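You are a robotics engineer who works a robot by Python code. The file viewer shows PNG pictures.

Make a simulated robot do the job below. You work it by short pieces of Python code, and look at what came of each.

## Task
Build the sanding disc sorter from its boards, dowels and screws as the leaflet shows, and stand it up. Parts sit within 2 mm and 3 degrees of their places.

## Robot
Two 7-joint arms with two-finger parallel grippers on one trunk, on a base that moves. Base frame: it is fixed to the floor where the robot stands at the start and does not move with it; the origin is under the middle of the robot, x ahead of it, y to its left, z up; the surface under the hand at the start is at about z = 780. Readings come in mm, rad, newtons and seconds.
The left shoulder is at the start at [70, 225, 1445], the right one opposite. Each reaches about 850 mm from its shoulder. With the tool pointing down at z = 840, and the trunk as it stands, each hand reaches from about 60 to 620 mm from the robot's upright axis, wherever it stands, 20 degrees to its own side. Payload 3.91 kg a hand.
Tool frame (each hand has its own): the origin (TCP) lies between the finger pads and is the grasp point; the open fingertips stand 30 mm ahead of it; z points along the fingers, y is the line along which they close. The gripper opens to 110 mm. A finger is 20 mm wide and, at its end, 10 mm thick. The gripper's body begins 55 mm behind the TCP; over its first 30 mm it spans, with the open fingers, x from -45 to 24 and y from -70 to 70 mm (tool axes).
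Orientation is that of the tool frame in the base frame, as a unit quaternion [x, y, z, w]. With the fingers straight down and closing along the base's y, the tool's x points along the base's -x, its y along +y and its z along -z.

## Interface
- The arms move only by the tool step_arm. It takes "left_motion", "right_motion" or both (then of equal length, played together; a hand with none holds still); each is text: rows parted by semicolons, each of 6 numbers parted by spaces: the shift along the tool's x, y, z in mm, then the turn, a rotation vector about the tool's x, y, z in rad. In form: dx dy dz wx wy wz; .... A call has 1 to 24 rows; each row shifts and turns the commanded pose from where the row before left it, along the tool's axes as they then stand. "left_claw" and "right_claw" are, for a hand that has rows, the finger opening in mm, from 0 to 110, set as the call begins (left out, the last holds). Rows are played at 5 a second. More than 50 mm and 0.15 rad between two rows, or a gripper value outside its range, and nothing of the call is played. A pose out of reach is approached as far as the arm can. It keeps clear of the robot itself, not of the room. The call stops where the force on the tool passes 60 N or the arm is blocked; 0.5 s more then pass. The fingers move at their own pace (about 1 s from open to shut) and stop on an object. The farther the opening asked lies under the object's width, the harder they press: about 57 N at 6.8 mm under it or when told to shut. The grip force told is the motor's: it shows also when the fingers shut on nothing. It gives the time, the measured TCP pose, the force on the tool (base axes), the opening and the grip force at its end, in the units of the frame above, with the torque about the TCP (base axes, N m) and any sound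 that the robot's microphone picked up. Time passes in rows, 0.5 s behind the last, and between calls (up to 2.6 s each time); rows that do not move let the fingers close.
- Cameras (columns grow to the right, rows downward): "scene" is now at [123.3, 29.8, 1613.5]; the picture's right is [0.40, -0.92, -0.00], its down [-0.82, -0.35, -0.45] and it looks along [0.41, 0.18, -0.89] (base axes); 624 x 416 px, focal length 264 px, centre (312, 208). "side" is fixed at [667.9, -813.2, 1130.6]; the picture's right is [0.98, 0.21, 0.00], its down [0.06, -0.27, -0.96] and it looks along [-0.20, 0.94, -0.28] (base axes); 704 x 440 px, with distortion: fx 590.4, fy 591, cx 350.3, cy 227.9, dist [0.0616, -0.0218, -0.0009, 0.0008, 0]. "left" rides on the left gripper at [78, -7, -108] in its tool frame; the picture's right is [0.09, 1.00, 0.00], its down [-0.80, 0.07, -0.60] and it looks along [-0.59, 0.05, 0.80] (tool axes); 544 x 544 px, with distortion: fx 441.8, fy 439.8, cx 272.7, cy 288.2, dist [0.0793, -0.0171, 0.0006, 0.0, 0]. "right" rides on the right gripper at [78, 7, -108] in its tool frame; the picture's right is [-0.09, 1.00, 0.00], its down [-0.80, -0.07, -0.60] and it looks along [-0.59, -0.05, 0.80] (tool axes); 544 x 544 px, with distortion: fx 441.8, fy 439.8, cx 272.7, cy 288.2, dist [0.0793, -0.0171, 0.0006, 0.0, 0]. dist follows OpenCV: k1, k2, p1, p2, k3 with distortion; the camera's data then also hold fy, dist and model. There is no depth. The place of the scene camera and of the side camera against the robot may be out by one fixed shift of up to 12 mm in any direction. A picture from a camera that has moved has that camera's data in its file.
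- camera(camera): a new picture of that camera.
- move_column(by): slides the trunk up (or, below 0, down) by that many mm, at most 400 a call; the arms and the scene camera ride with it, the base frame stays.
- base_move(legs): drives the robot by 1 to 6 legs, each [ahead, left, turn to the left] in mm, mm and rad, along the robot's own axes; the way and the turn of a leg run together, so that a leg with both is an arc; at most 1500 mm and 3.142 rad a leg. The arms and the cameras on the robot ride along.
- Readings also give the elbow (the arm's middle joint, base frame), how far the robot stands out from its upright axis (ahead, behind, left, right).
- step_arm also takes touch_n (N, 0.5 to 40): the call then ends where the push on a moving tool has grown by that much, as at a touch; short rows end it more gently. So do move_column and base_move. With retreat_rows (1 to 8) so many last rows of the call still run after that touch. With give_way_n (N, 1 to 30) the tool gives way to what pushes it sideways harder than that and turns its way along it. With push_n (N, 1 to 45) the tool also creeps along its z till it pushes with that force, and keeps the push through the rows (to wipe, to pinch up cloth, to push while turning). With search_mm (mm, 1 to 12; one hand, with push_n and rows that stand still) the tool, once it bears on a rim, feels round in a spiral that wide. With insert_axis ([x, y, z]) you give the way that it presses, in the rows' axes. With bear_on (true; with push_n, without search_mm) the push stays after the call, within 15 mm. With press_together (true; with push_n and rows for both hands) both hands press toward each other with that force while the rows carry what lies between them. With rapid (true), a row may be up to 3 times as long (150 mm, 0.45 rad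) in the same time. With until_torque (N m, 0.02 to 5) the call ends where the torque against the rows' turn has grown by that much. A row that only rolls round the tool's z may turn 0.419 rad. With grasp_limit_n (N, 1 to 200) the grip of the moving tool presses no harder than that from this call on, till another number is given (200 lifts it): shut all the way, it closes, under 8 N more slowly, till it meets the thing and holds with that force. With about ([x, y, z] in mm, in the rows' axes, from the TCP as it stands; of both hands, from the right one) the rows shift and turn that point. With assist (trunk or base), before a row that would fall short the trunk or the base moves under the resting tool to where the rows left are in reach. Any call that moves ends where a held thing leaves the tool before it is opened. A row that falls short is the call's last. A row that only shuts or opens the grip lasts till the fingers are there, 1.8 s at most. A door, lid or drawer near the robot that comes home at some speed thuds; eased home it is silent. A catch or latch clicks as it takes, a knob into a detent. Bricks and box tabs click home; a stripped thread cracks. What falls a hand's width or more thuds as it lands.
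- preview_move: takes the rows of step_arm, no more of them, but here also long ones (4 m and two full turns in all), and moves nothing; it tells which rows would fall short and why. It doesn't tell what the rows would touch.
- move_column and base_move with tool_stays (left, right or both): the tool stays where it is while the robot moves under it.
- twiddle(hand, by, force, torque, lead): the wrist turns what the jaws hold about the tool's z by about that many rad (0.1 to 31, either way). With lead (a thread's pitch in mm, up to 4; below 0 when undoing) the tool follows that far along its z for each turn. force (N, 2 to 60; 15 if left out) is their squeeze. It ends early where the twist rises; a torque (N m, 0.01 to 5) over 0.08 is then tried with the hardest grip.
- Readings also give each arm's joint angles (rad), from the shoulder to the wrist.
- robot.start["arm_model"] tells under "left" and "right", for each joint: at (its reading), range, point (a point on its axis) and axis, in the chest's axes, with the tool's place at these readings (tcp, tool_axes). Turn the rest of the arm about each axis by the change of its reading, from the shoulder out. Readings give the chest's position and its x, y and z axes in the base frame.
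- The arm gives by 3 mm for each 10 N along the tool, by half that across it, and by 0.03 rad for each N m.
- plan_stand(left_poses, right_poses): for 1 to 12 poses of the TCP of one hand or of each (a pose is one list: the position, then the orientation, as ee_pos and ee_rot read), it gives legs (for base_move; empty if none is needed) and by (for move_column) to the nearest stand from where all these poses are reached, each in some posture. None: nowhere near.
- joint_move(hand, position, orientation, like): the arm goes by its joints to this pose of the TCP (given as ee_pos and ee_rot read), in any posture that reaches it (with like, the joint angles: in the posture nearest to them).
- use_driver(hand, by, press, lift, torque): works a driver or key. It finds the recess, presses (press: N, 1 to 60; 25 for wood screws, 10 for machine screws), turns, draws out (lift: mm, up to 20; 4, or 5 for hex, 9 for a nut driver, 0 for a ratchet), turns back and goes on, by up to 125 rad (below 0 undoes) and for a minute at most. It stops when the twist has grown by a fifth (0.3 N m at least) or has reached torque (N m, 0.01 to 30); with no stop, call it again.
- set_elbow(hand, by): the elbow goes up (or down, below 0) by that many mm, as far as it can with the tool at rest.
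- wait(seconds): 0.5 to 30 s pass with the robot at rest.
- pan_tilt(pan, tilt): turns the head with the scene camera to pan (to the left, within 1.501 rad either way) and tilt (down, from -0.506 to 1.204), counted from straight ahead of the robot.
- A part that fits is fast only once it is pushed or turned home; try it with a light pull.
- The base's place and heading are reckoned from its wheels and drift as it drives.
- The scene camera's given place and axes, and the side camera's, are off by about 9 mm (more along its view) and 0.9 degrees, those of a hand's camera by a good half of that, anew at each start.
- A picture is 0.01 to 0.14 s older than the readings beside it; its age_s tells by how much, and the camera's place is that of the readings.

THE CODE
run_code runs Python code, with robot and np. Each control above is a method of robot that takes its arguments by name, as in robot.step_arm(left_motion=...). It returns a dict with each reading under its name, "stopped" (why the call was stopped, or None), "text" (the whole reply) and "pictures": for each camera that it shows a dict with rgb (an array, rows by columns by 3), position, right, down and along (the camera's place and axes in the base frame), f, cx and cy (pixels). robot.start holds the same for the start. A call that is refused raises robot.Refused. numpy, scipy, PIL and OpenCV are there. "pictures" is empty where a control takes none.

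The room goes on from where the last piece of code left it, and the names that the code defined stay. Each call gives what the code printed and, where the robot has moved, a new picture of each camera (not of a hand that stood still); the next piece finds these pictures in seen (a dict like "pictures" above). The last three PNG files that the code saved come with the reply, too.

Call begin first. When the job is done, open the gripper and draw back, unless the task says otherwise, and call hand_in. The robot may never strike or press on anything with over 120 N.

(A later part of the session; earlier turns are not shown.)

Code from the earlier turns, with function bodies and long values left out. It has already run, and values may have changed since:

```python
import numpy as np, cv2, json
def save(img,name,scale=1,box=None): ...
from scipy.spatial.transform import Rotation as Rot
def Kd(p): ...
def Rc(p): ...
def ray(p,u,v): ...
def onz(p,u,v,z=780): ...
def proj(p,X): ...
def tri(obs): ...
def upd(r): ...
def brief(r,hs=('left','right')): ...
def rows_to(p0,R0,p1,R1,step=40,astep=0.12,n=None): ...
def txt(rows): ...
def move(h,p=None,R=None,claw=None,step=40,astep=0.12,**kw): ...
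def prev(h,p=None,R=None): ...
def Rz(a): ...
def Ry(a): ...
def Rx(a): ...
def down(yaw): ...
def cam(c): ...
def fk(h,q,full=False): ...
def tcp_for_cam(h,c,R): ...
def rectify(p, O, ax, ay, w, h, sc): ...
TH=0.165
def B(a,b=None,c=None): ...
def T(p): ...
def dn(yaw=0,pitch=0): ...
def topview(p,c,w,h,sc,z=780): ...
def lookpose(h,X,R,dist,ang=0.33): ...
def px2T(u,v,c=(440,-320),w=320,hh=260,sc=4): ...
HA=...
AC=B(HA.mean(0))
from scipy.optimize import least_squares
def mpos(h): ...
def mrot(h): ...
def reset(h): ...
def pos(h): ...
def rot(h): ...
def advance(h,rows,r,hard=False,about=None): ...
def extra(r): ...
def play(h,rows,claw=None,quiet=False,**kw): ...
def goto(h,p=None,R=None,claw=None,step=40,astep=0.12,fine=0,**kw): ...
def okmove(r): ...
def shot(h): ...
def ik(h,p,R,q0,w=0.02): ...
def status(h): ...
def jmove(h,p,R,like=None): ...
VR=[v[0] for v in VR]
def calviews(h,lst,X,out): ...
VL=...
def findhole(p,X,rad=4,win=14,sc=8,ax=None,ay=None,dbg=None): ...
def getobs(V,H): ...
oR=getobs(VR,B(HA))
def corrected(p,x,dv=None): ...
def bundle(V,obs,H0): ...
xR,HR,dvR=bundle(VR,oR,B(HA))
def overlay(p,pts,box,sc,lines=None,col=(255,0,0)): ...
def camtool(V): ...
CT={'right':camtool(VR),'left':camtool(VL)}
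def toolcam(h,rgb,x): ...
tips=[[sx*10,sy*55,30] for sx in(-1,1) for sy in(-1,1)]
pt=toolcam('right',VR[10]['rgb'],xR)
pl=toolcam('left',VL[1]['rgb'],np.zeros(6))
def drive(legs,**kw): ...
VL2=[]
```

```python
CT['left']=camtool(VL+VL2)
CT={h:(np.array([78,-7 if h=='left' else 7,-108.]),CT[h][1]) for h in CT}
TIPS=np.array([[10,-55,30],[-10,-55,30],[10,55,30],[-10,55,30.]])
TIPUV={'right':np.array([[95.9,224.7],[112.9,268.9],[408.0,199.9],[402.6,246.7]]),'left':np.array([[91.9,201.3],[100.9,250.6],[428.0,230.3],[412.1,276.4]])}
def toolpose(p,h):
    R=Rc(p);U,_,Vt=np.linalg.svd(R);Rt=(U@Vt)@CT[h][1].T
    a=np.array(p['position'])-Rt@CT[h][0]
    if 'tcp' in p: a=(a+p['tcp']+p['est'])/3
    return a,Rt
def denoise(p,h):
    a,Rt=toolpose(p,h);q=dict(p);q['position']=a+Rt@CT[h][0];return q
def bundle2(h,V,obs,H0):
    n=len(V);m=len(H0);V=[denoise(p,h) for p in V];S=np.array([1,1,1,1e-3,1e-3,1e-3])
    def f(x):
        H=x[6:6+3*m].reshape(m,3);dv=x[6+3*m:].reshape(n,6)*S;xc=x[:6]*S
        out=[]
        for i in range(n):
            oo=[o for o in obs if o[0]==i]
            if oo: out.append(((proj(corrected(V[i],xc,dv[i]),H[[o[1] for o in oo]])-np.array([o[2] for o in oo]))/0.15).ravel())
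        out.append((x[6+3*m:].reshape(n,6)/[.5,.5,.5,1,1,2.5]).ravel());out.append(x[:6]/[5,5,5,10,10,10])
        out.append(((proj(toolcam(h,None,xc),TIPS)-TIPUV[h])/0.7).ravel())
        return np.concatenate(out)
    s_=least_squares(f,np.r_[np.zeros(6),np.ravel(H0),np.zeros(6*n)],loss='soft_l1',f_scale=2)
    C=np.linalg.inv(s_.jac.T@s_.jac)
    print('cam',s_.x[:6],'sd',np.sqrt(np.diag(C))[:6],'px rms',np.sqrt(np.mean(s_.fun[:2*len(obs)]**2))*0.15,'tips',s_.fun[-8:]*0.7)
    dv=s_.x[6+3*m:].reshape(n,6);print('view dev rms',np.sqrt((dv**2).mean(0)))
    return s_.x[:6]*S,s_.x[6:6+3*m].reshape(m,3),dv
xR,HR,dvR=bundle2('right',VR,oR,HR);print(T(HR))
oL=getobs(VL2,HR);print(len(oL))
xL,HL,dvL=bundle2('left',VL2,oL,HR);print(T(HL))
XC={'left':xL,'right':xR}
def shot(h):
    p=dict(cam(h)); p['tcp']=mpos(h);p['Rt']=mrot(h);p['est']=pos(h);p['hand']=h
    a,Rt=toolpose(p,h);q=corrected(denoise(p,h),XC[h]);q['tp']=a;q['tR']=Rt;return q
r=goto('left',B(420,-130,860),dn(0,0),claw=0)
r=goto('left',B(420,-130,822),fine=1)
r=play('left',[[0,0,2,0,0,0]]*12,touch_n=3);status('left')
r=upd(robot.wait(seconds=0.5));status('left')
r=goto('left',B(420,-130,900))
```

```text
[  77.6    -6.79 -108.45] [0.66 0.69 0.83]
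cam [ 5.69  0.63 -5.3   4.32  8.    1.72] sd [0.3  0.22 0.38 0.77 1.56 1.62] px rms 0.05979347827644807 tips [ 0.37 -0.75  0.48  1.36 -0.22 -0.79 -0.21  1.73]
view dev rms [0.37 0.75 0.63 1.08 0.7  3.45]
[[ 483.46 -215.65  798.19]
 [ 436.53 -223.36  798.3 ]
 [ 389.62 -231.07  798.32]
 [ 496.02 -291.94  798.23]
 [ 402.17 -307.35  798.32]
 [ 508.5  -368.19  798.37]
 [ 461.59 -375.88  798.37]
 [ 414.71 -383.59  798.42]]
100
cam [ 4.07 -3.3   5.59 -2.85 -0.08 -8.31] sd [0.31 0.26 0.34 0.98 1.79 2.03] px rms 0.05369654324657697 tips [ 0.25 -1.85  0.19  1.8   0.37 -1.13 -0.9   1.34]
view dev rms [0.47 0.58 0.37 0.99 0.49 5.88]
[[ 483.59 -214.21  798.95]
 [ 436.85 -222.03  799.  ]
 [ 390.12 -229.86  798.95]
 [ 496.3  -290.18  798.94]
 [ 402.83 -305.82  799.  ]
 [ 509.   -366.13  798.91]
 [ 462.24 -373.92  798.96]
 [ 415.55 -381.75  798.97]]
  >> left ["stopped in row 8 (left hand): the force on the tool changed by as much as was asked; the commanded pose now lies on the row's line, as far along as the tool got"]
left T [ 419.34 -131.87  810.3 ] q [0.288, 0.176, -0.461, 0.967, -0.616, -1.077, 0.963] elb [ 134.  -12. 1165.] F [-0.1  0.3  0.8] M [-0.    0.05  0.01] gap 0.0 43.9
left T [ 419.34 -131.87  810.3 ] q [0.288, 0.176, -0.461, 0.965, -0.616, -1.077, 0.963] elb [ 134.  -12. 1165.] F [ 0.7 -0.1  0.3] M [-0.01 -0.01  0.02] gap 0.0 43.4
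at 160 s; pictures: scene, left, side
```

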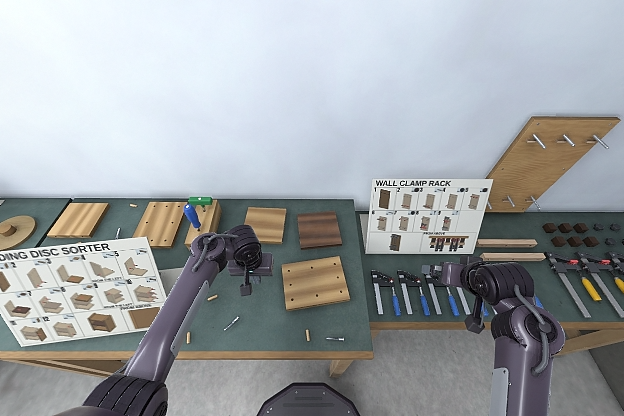

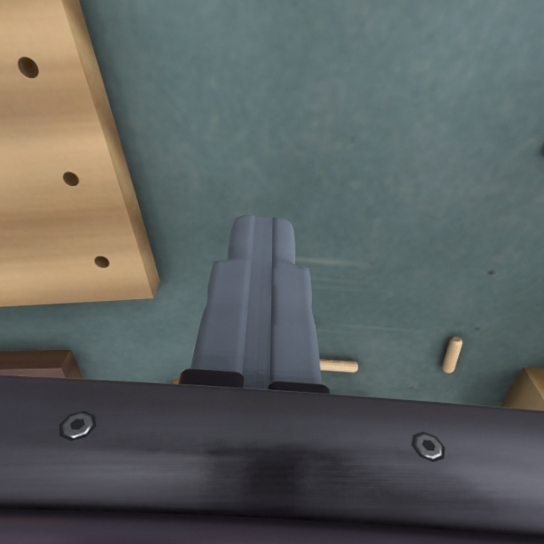

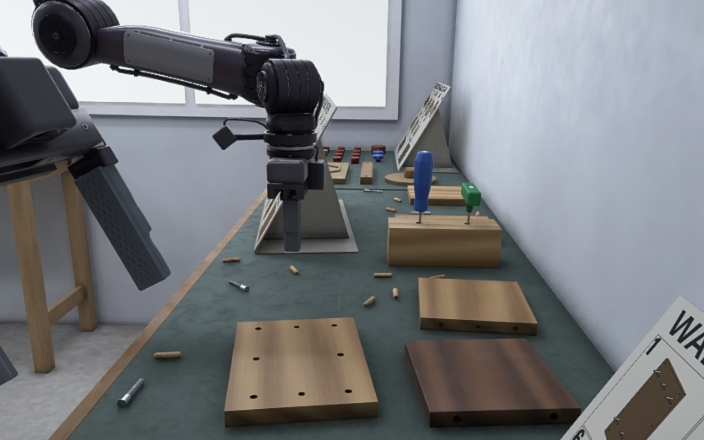

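```python
def findrod(p,c,z=784,win=45,sc=6,kind='dowel',dbg=None):
    im=topview(p,c,2*win,2*win,sc,z);f=cv2.GaussianBlur(im.astype(np.float32),(0,0),1.0)
    if kind=='dowel': g=f[...,0]-f[...,2]*0.5-f[...,1]*0.5
    bg=np.median(g);m=(g>bg+0.42*(np.percentile(g,99)-bg)).astype(np.uint8)
    n,lab,st,ce=cv2.connectedComponentsWithStats(m);best=None
    for i in range(1,n):
        a=st[i,4]/sc**2
        if 140<a<480:
            d=np.linalg.norm(ce[i]-win*sc)
            if best is None or d<best[0]:best=(d,i)
    if best is None:
        if dbg is not None: dbg.append(im)
        return None
    yy,xx=np.nonzero(lab==best[1]);Q=np.c_[c[0]+win-(yy+.5)/sc,c[1]+win-(xx+.5)/sc]
    mu=Q.mean(0);w,v=np.linalg.eigh(np.cov((Q-mu).T));u=v[:,1];n_=np.array([-u[1],u[0]])
    a=(Q-mu)@u;b=(Q-mu)@n_
    # the sides give the direction
    xs=np.arange(-9,9.1,1.0);mid=[(b[abs(a-x)<.5].min()+b[abs(a-x)<.5].max())/2 for x in xs];k=np.polyfit(xs,mid,1)
    u=u+k[0]*n_;u/=np.linalg.norm(u);n_=np.array([-u[1],u[0]]);mu=mu+k[1]*n_
    a=(Q-mu)@u;b=(Q-mu)@n_;mu=mu+u*(a.max()+a.min())/2
    if dbg is not None:
        for e in(-15,15):
            q=mu+e*u;cv2.circle(im,(int((c[1]+win-q[1])*sc),int((c[0]+win-q[0])*sc)),3,(255,0,0),-1)
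        dbg.append(im)
    ang=np.arctan2(u[1],u[0]);ang=(ang+np.pi/2)%np.pi-np.pi/2
    return dict(c=mu,ang=ang,L=a.max()-a.min(),W=np.ptp(b[abs(a)<8]))
r=upd(robot.move_column(by=-60));reset('left');reset('right')
r=goto('left',B(520,-70,880),dn(0,0),claw=70);status('left')
r=goto('right',B(340,-400,950),dn(0.2,0.1),claw=70);r=goto('right',B(310,-300,870),dn(0.2,0));status('right')
pl=shot('left');pr=shot('right');dbg=[]
print(findrod(pl,(539,-90),dbg=dbg));print(findrod(pl,(580,-55),dbg=dbg));print(findrod(pr,(300,-275),dbg=dbg))
save(np.hstack(dbg),'a.png')
```

```text
left T [520.08 -70.04 880.15] q [0.487, 0.124, -0.061, 0.984, -0.909, -1.388, 0.894] elb [ 187.  -17. 1135.] F [ 0.2 -0.8 -0.6] M [ 0.02 -0.    0.01] gap 69.8 0.0
right T [ 310.3  -299.71  869.9 ] q [-0.094, 0.068, -0.579, 1.679, -0.291, -1.559, 0.677] elb [  24. -514. 1086.] F [0.  0.  0.7] M [0.   0.   0.02] gap 70.1 0.1
{'c': array([ 528.2, -101. ]), 'ang': np.float64(1.1453619054662587), 'L': np.float64(30.648785449433333), 'W': np.float64(9.139473413871496)}
{'c': array([566.8 , -66.75]), 'ang': np.float64(-1.5627825120327632), 'L': np.float64(30.677702539934728), 'W': np.float64(9.377109145301961)}
{'c': array([ 291.07, -278.32]), 'ang': np.float64(0.1629343041233282), 'L': np.float64(31.34866709988297), 'W': np.float64(8.481998806827885)}
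at 165 s; pictures: scene, right, left, side, a.png
```

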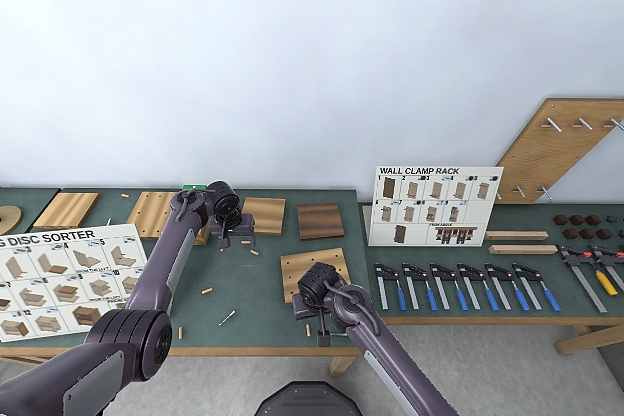

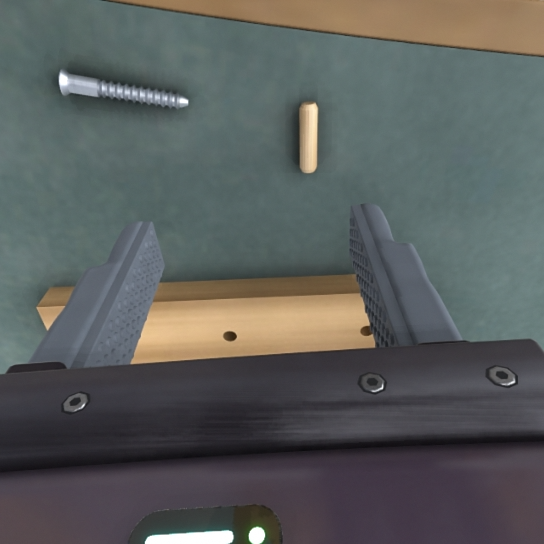

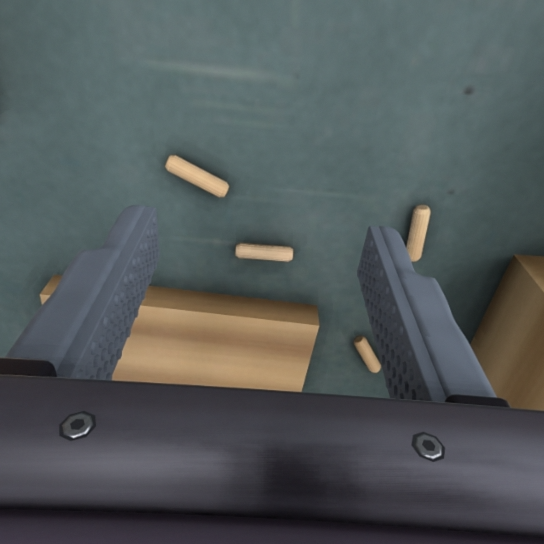

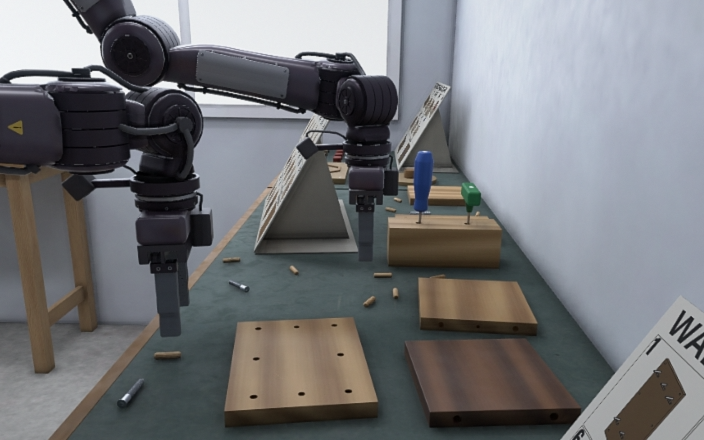

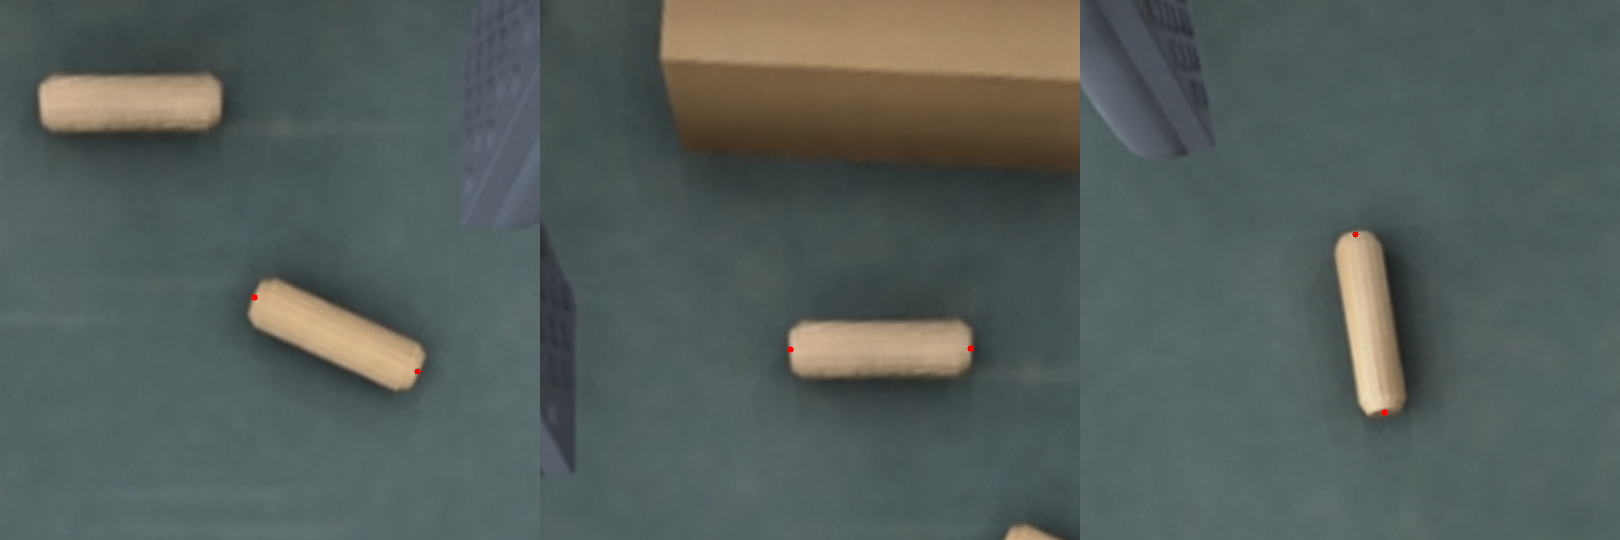

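```python
def grip(h,claw,n=1,**kw):
    return play(h,[[0,0,0,0,0,0]]*n,claw=claw,**kw)
def touchdown(h,maxd=14,f=3,stepmm=2,quiet=True):
    d=rot(h).T@np.array([0,0,-1.])*stepmm
    r=play(h,[np.r_[d,0,0,0]]*int(np.ceil(maxd/stepmm)),touch_n=f,quiet=quiet);return r
def pickrod(h,c,yaw,off=12,zaxis=784,opening=24,ztab=780):
    R=dn(yaw,0);t=B(c[0],c[1],0)+off*R[:,0]
    r=goto(h,t+[0,0,ztab+65],R,claw=opening,fine=1)
    if not okmove(r): return False
    r=goto(h,t+[0,0,ztab+34],R,step=10,fine=1)
    r=touchdown(h,8,2.5,1.5);print('touch',r['stopped'] is not None,T(mpos(h)),T(r[h+'_contact_force']))
    r=play(h,[[0,0,-0.5,0,0,0]])
    r=grip(h,0,3);print('gap',r[h+'_finger_gap'],r[h+'_finger_force'],T(r[h+'_contact_force']))
    r=play(h,[[0,0,-10,0,0,0],[0,0,-25,0,0,0],[0,0,-30,0,0,0]]);print('gap',r[h+'_finger_gap'])
    return True
d=findrod(pr,(300,-275))
pickrod('right',d['c'],d['ang']);status('right')
```

```text
touch True [ 279.22 -278.65  809.7 ] [ 0.41  0.03 -0.6 ]
gap 5.9 56.9 [-0.72 -0.08 -0.1 ]
gap 5.9
right T [ 279.46 -279.67  875.42] q [-0.12, 0.105, -0.693, 1.731, -0.22, -1.567, 0.756] elb [  11. -525. 1088.] F [-0.7  0.1  0.6] M [ 0.03 -0.    0.  ] gap 5.9 57.1
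at 173 s; pictures: scene, right, side
```

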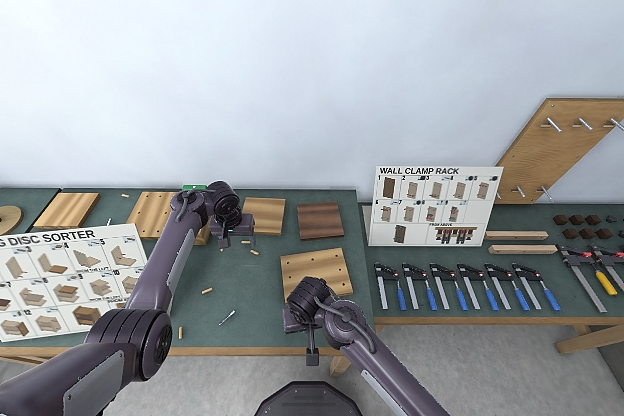

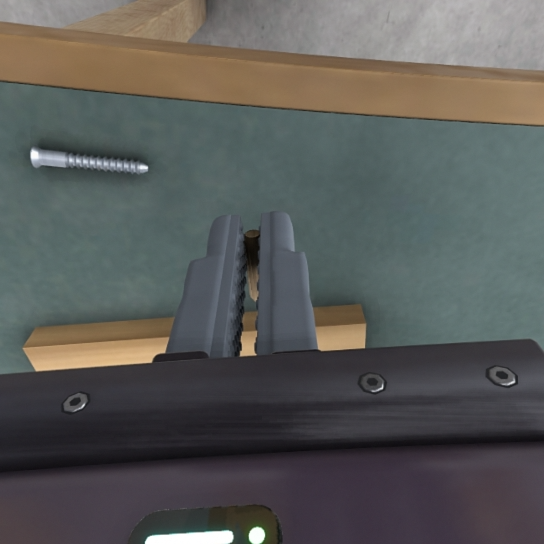

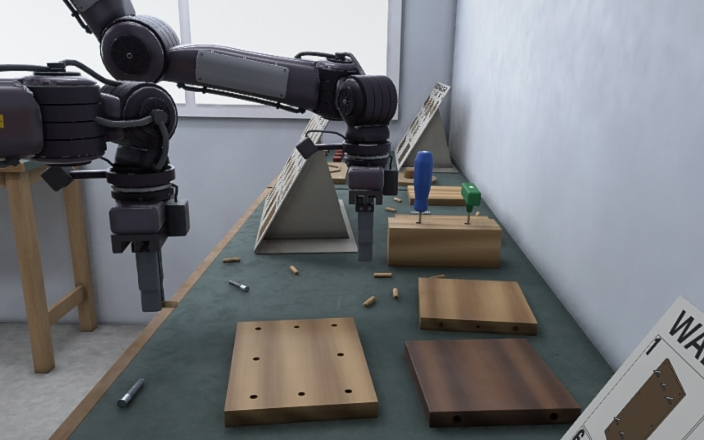

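```python
HR_={'right':dn(np.pi/2,np.pi/4),'left':dn(-np.pi/2,np.pi/4)}
HP=B(430,-270,890)
Rg=HR_['right'];tg=HP-Rg@[0,0,26.5]
Rr=HR_['left'];tr=HP+Rg@[-42.5-35,0,0]
print(prev('right',tg,Rg));print(prev('left',tr,Rr))
r=goto('right',B(330,-320,900),dn(0.5,0.2));r=goto('right',tg,Rg,fine=1);status('right')
r=goto('left',tr,Rr,claw=24,fine=1);status('left')
pl=shot('left')
def rodpts(h,a,b):
    return [pos(h)+rot(h)@np.array(a,float),pos(h)+rot(h)@np.array(b,float)]
save(overlay(pl,rodpts('right',[-27,0,26.5],[-10,0,26.5]),(190,100,350,260),5),'a.png')
```

```text
every row is in reach
every row is in reach
right T [ 430.01 -288.57  908.73] q [0.291, 0.017, -0.054, 1.154, -1.405, -0.742, -0.178] elb [ 138. -508. 1106.] F [-0.3 -0.2 -0.7] M [ 0.01 -0.    0.  ] gap 5.9 56.7
left T [ 429.77 -214.9   944.83] q [0.377, 0.403, -0.415, 1.356, -1.36, -0.298, 0.136] elb [ 150.   55. 1133.] F [ 0.1 -0.   0.3] M [-0.03  0.02  0.04] gap 23.9 0.1
at 182 s; pictures: scene, right, left, side, a.png
```

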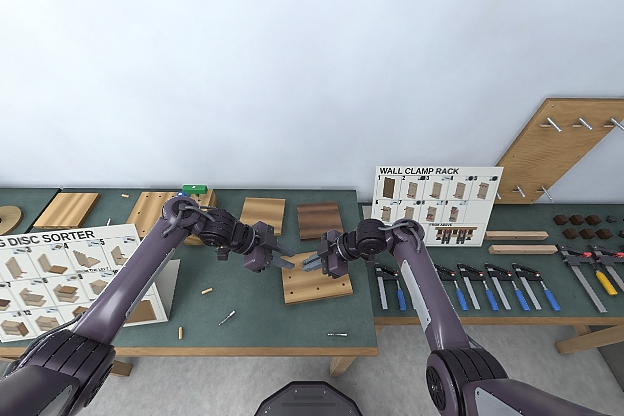

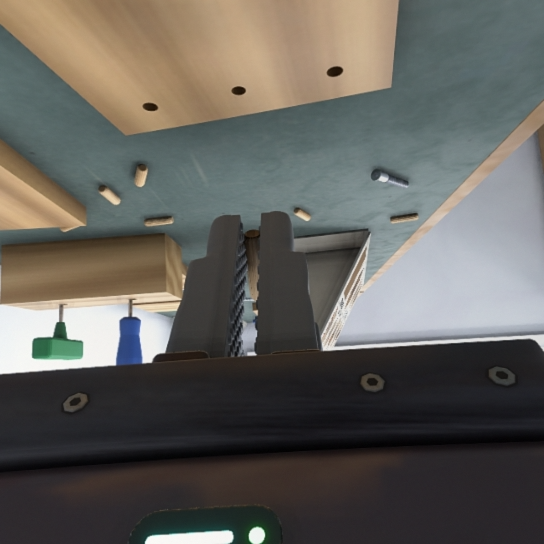

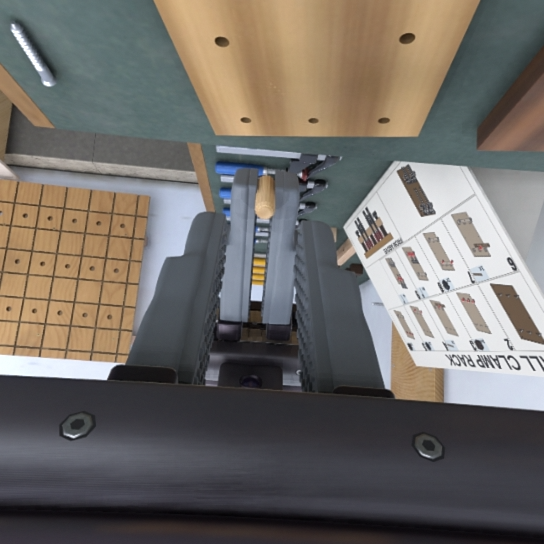

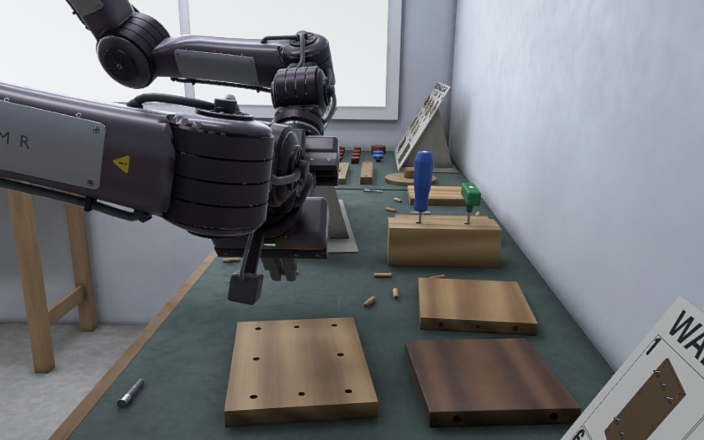

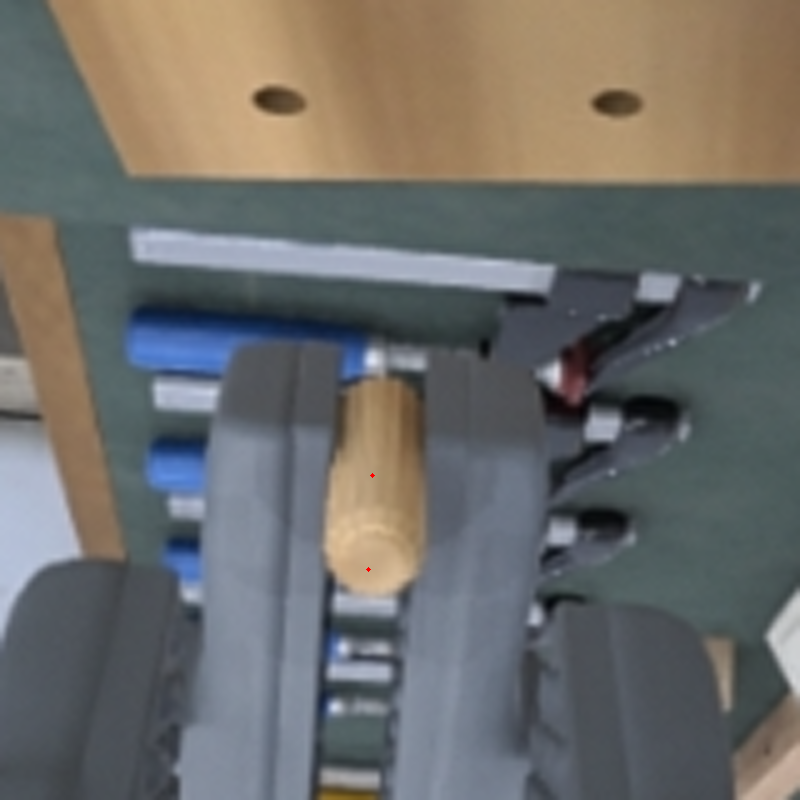

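```python
def other(h): return 'left' if h=='right' else 'right'
def take(g,zax=26.5,stop=-12.5):
    h=other(g)
    t=pos(g)+rot(g)@[stop-30,0,zax]
    r=goto(h,t,None,step=8,touch_n=4)
    r=grip(h,0,3);print('recv gap',r[h+'_finger_gap'],r[h+'_finger_force'],T(r[h+'_contact_force']),T(r[g+'_contact_force']))
    if r[h+'_finger_gap']<3: return False
    r=grip(g,26,3)
    r=play(g,[[10,0,-15,0,0,0],[10,0,-35,0,0,0]])
    print('recv gap',r[h+'_finger_gap'])
    return True
take('right')
r=goto('right',B(400,-480,930),dn(1.2,0.5))
pl=shot('left')
save(overlay(pl,rodpts('left',[0,0,45.5],[0,0,30]),(190,120,350,280),5),'a.png')
```

```text
recv gap 5.7 57.0 [-0.23 -0.77  0.6 ] [-0.05  0.31  0.4 ]
recv gap 5.7
at 189 s; pictures: scene, right, left, side, a.png
```

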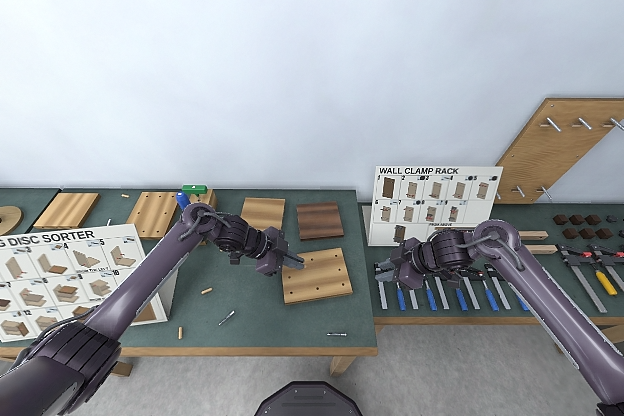

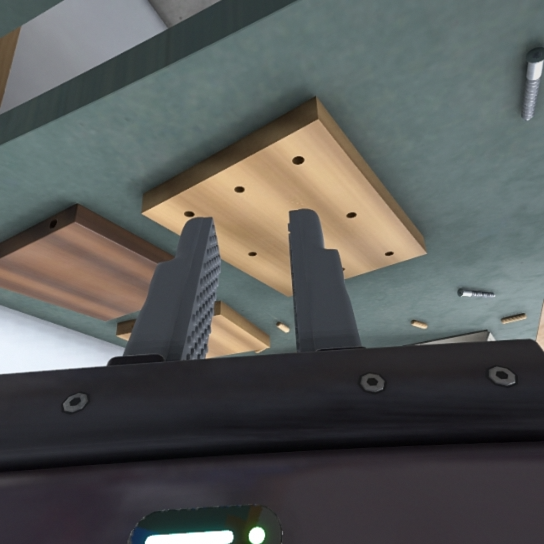

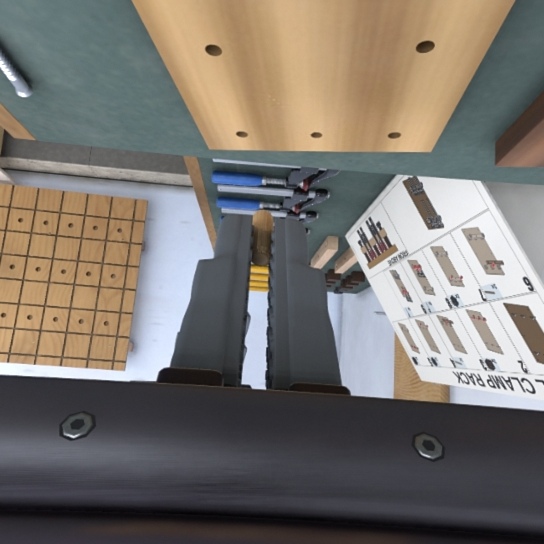

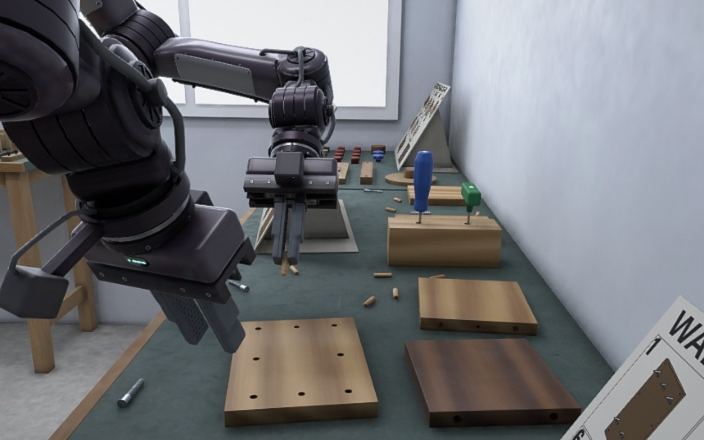

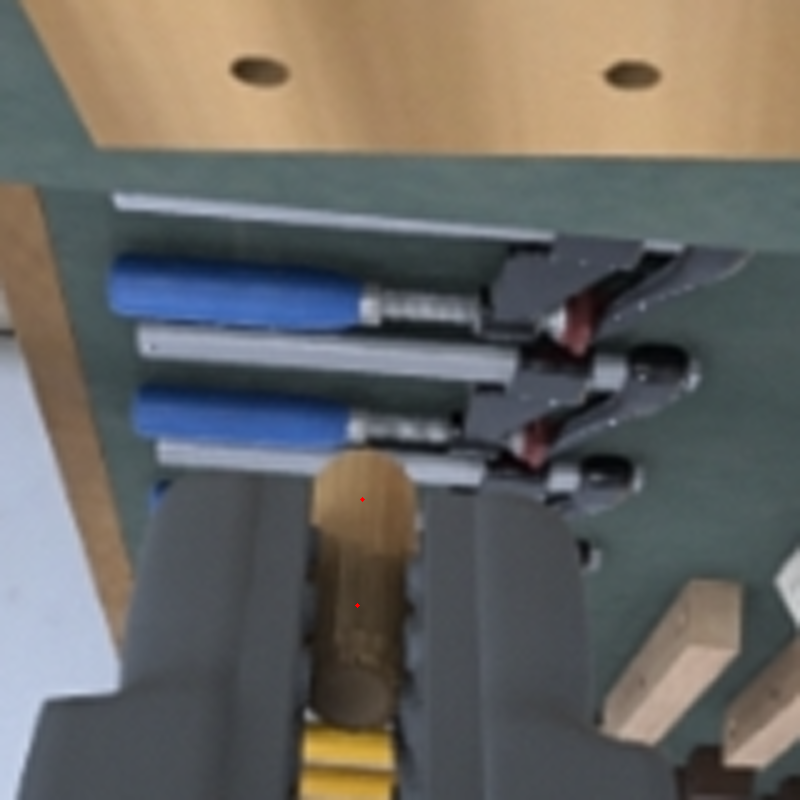

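```python
ZA=798.2
Rv=dn(-np.pi/2+0.4,0)
H=HL[0].copy();H[2]=ZA
r=goto('left',H+[0,0,45.5+35],Rv,fine=1);status('left')
pl=shot('left');dbg=[]
f=findhole(pl,H,3.8,12,dbg=dbg);print(f and (T(f[0]),f[1:]))
save(overlay(pl,[H],(190,120,350,280),5),'a.png')
```

```text
left T [ 483.87 -213.91  878.57] q [0.738, 0.122, -0.791, 0.874, -1.286, -0.969, 0.651] elb [ 246.  -30. 1174.] F [ 0.  -0.4 -0.1] M [0.   0.02 0.  ] gap 5.7 57.4
(array([ 484.58, -212.56,  798.2 ]), (np.float64(3.8132519177911135), np.float64(0.025857655134429378)))
at 192 s; pictures: scene, left, side, a.png
```

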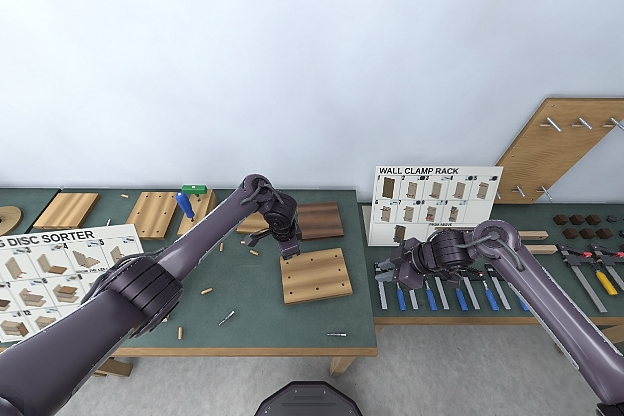

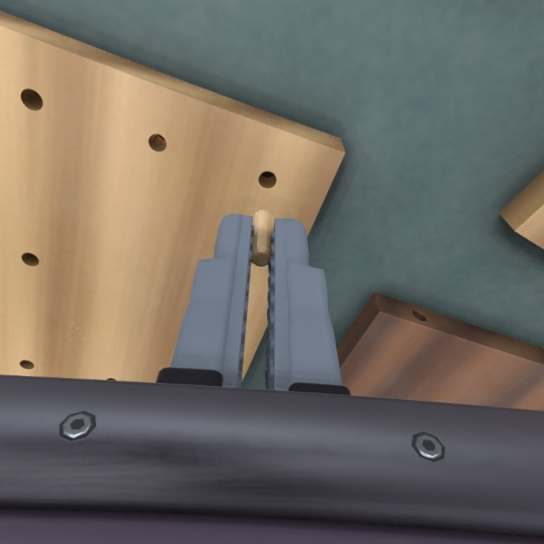

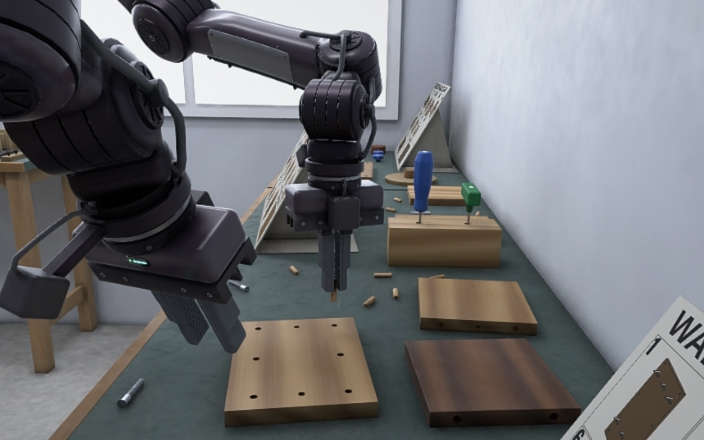

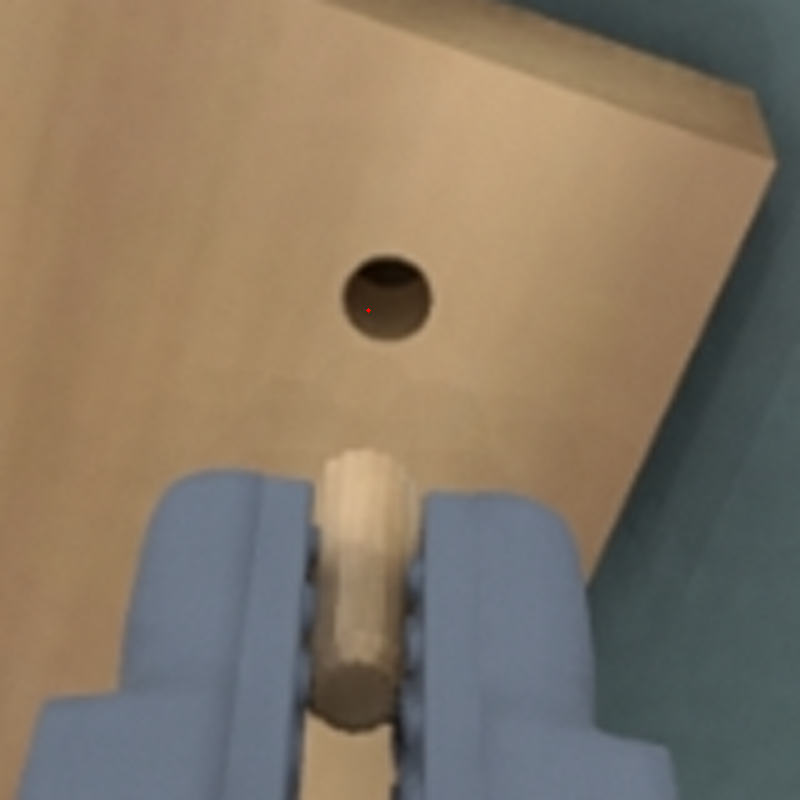

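```python
dxy=f[0]-pl['tp'];dxy[2]=0
t=pos('left')+dxy;t[2]=ZA+45.5+2
r=goto('left',t,None,step=12);status('left')
r=touchdown('left',7,3,1.0,quiet=False);status('left')
r=play('left',[[0]*6]*5,push_n=20,search_mm=3);status('left')
```

```text
left T [ 483.89 -212.57  845.63] q [0.731, 0.108, -0.845, 0.782, -1.138, -0.913, 0.531] elb [ 241.  -37. 1170.] F [-1.2 -0.3  0. ] M [ 0.06 -0.02 -0.01] gap 5.7 56.9
  >> left ["stopped in row 7 (left hand): the force on the tool changed by as much as was asked; the commanded pose now lies on the row's line, as far along as the tool got"]
left T [ 484.78 -213.73  842.1 ] q [0.733, 0.101, -0.853, 0.761, -1.115, -0.904, 0.513] elb [ 242.  -42. 1171.] F [-0.6 -0.6  0.2] M [ 0.05 -0.01  0.01] gap 5.7 56.8
  >> left ['the left tool went since the first touch: [0.2, -1.2, -3.4]']
left T [ 483.22 -214.58  836.3 ] q [0.737, 0.094, -0.876, 0.747, -1.089, -0.894, 0.456] elb [ 243.  -42. 1171.] F [0.3 3.3 8.1] M [0.22 0.   0.03] gap 5.7 56.6
at 212 s; pictures: scene, left, side
```

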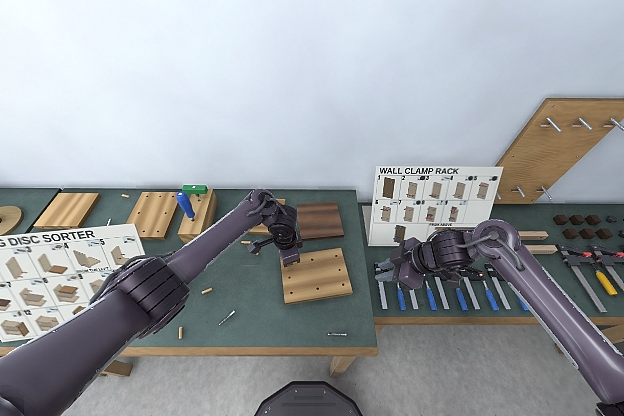

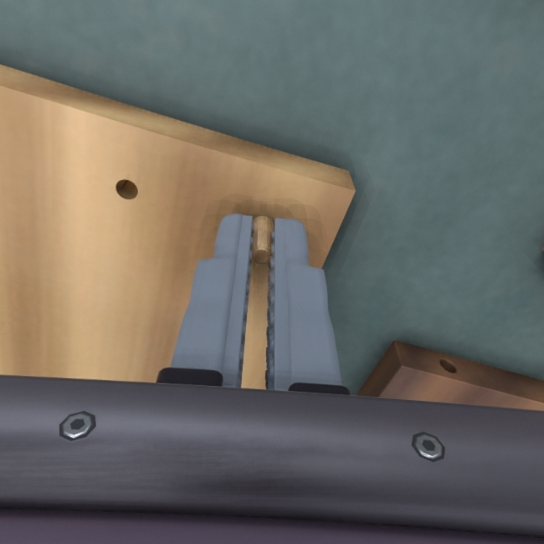

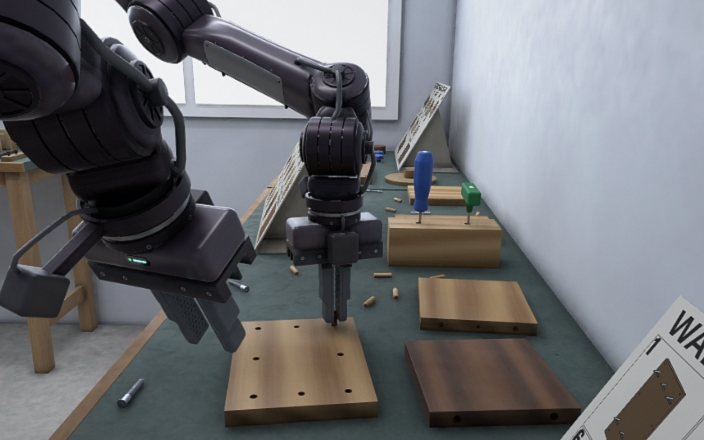

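```python
for F in (15,25,35,45):
    r=play('left',[[0]*6]*8,push_n=F);print(F,T(mpos('left')),T(r['left_contact_force']),r['left_moment'],r['t'])
    if mpos('left')[2]<829.5: break
pl=shot('left');save(overlay(pl,[],(190,150,350,310),5),'a.png')
```

```text
15 [ 483.3 -214.7  836.4] [-0.43  4.13 15.6 ] [0.08, 0.03, -0.04] 213.5
25 [ 484.02 -215.22  831.5 ] [-5.21  5.23 25.6 ] [0.15, 0.15, 0.0] 215.3
35 [ 483.04 -215.06  828.7 ] [-5.77  6.13 33.5 ] [0.07, 0.23, -0.05] 217.1
at 217 s; pictures: scene, left, side, a.png
```

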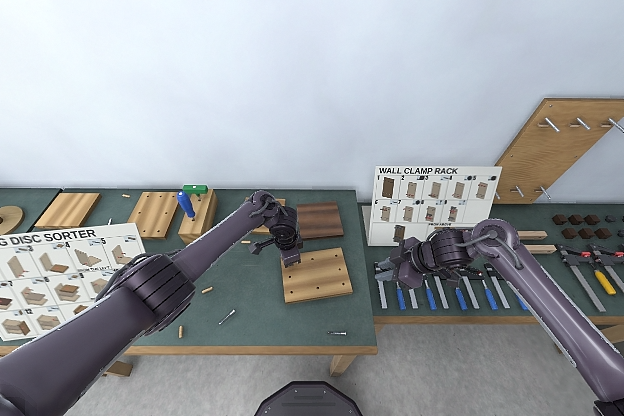

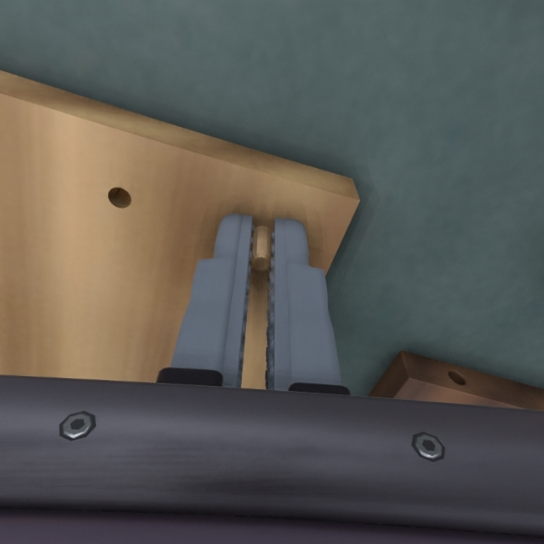

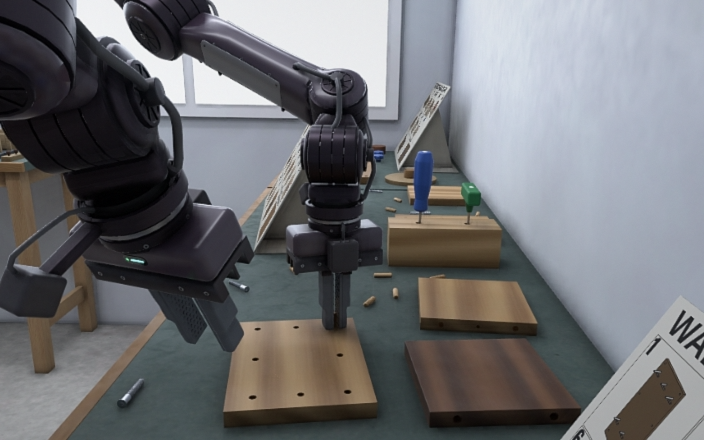

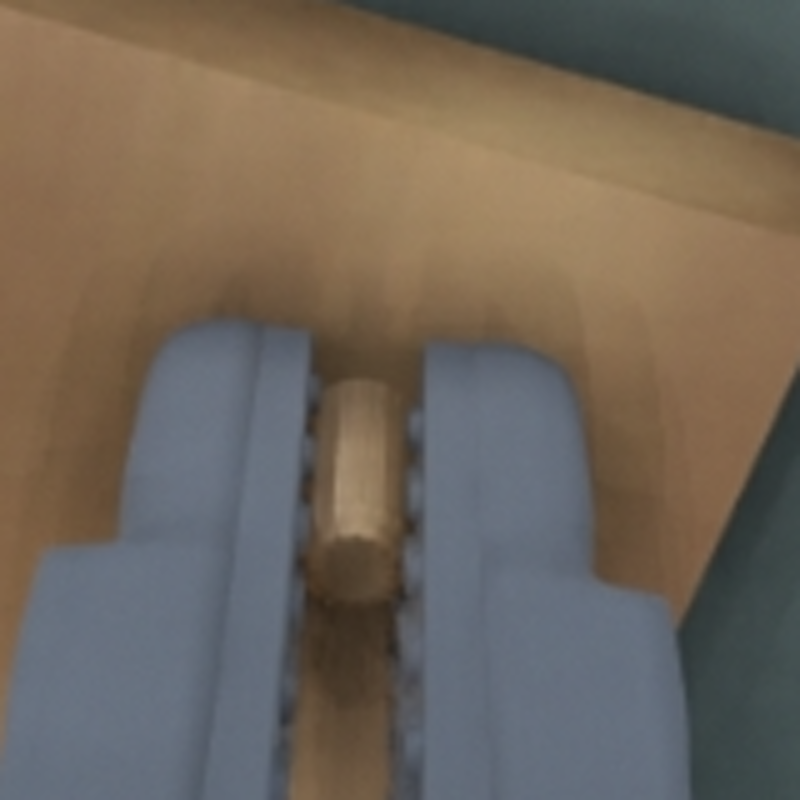

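```python
def presshome(h,ztop,F=40,n=8):
    # shut fingers press on a top face just under them
    t=pos(h);t[2]=ztop+30+4
    r=goto(h,t,None,step=12)
    r=touchdown(h,12,3,1.0);z0=mpos(h)[2]-30
    r=play(h,[[0]*6]*n,push_n=F,quiet=False);z1=mpos(h)[2]-30;F1=T(r[h+'_contact_force'])
    r=play(h,[[0,0,-6,0,0,0]]*2)
    t[2]=z1+30+3;r=goto(h,t);r=touchdown(h,7,2.5,0.7);z2=mpos(h)[2]-30
    print('top at touch %.1f, under load %.1f, after %.1f'%(z0,z1,z2),F1)
    r=play(h,[[0,0,-10,0,0,0],[0,0,-20,0,0,0]])
r=grip('left',20,3);status('left')
r=goto('left',pos('left')+[0,0,32],Rv)
r=grip('left',0,3)
presshome('left',818)
```

```text
left T [ 484.51 -215.36  828.35] q [0.744, 0.073, -0.883, 0.691, -1.049, -0.876, 0.422] elb [ 243.  -48. 1174.] F [-0.4 -0.2  1.8] M [-0.03  0.01  0.  ] gap 19.8 0.0
top at touch 815.6, under load 815.8, after 816.9 [-10.69   3.4   35.6 ]
at 229 s; pictures: scene, left, side
```

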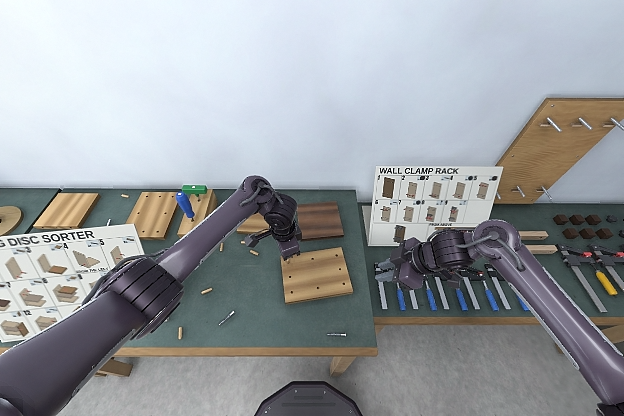

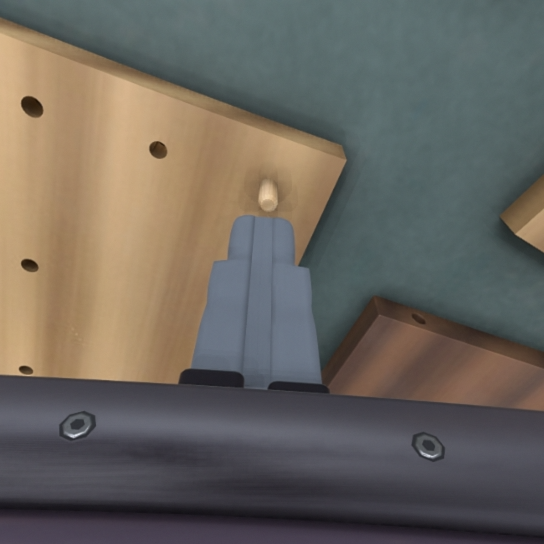

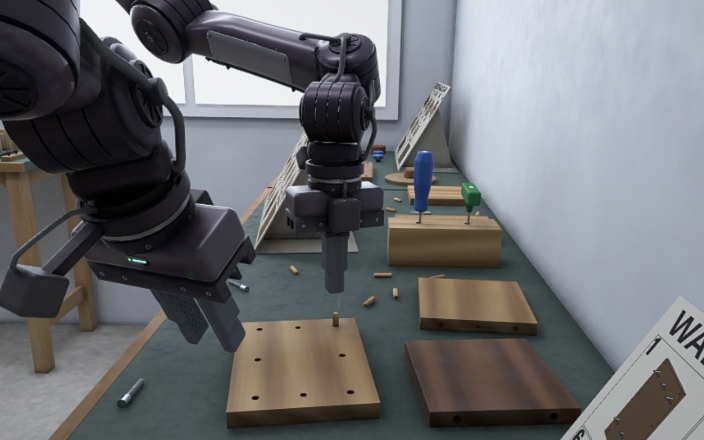

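```python
def lookrod(h,c,yaw,claw=60,z=875,kind='dowel'):
    R=dn(yaw,0)
    r=goto(h,B(c[0],c[1],z)+R[:,0]*-12,R,claw=claw)
    p=shot(h);dbg=[];d=findrod(p,c,dbg=dbg);save(dbg[0],'rod.png')
    if d: 
        d['c']=d['c']+T(pos(h)-p['tp'])[:2]
        d['ang']=yaw+(d['ang']-yaw+np.pi/2)%np.pi-np.pi/2
    print(d);return d
def handover(g,HP,zax=26.5,stop=-12.5,tipx=-27,look=False):
    h=other(g);Rg=HR_[g];tg=HP-Rg@[0,0,zax];Rr=HR_[h];tr=HP+Rg@[stop-30-35,0,0]
    for hh,t_,R_ in((g,tg,Rg),(h,tr,Rr)):
        pv=prev(hh,t_,R_)
        if 'every' not in pv: print(pv);return False
        r=goto(hh,t_,R_,claw=(24 if hh==h else None),fine=1)
        if not okmove(r): return False
    p=shot(h);save(overlay(p,rodpts(g,[tipx,0,zax],[-10,0,zax]),(190,100,350,260),4),'ho.png')
    if look: return True
    return take(g,zax,stop)
r=goto('left',pos('left')+[0,0,30])
r=goto('left',B(500,-130,900),dn(0,0))
d=lookrod('left',(528,-101),1.145)
if d and pickrod('left',d['c'],d['ang']):
    r=goto('left',B(470,-170,900),dn(-0.3,0.2))
    print(handover('left',B(430,-280,900)))
status('left');status('right')
```

```text
{'c': array([529.73, -99.76]), 'ang': np.float64(1.1466032520293137), 'L': np.float64(31.574582145475226), 'W': np.float64(8.329738008794815)}
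touch True [ 524.79 -111.01  809.9 ] [ 1.07 -0.28  0.  ]
gap 5.6 56.9 [-0.18  0.74  0.8 ]
gap 5.6
recv gap 6.0 57.2 [-0.18  0.13  0.1 ] [-0.38 -1.05 -0.3 ]
recv gap 6.0
True
left T [ 429.85 -210.88  939.6 ] q [0.51, 0.586, -0.757, 1.4, -1.154, -0.054, 0.262] elb [ 169.   99. 1165.] F [0.8 0.7 0.4] M [-0.01  0.   -0.02] gap 25.9 0.0
right T [ 430.56 -310.47  930.37] q [0.449, 0.433, -0.635, 1.34, -1.201, -0.213, 0.197] elb [ 169. -620. 1144.] F [-0.1 -0.8 -0.1] M [ 0.01 -0.01 -0.02] gap 6.0 57.4
at 256 s; pictures: scene, right, left, side, rod.png, ho.png
```

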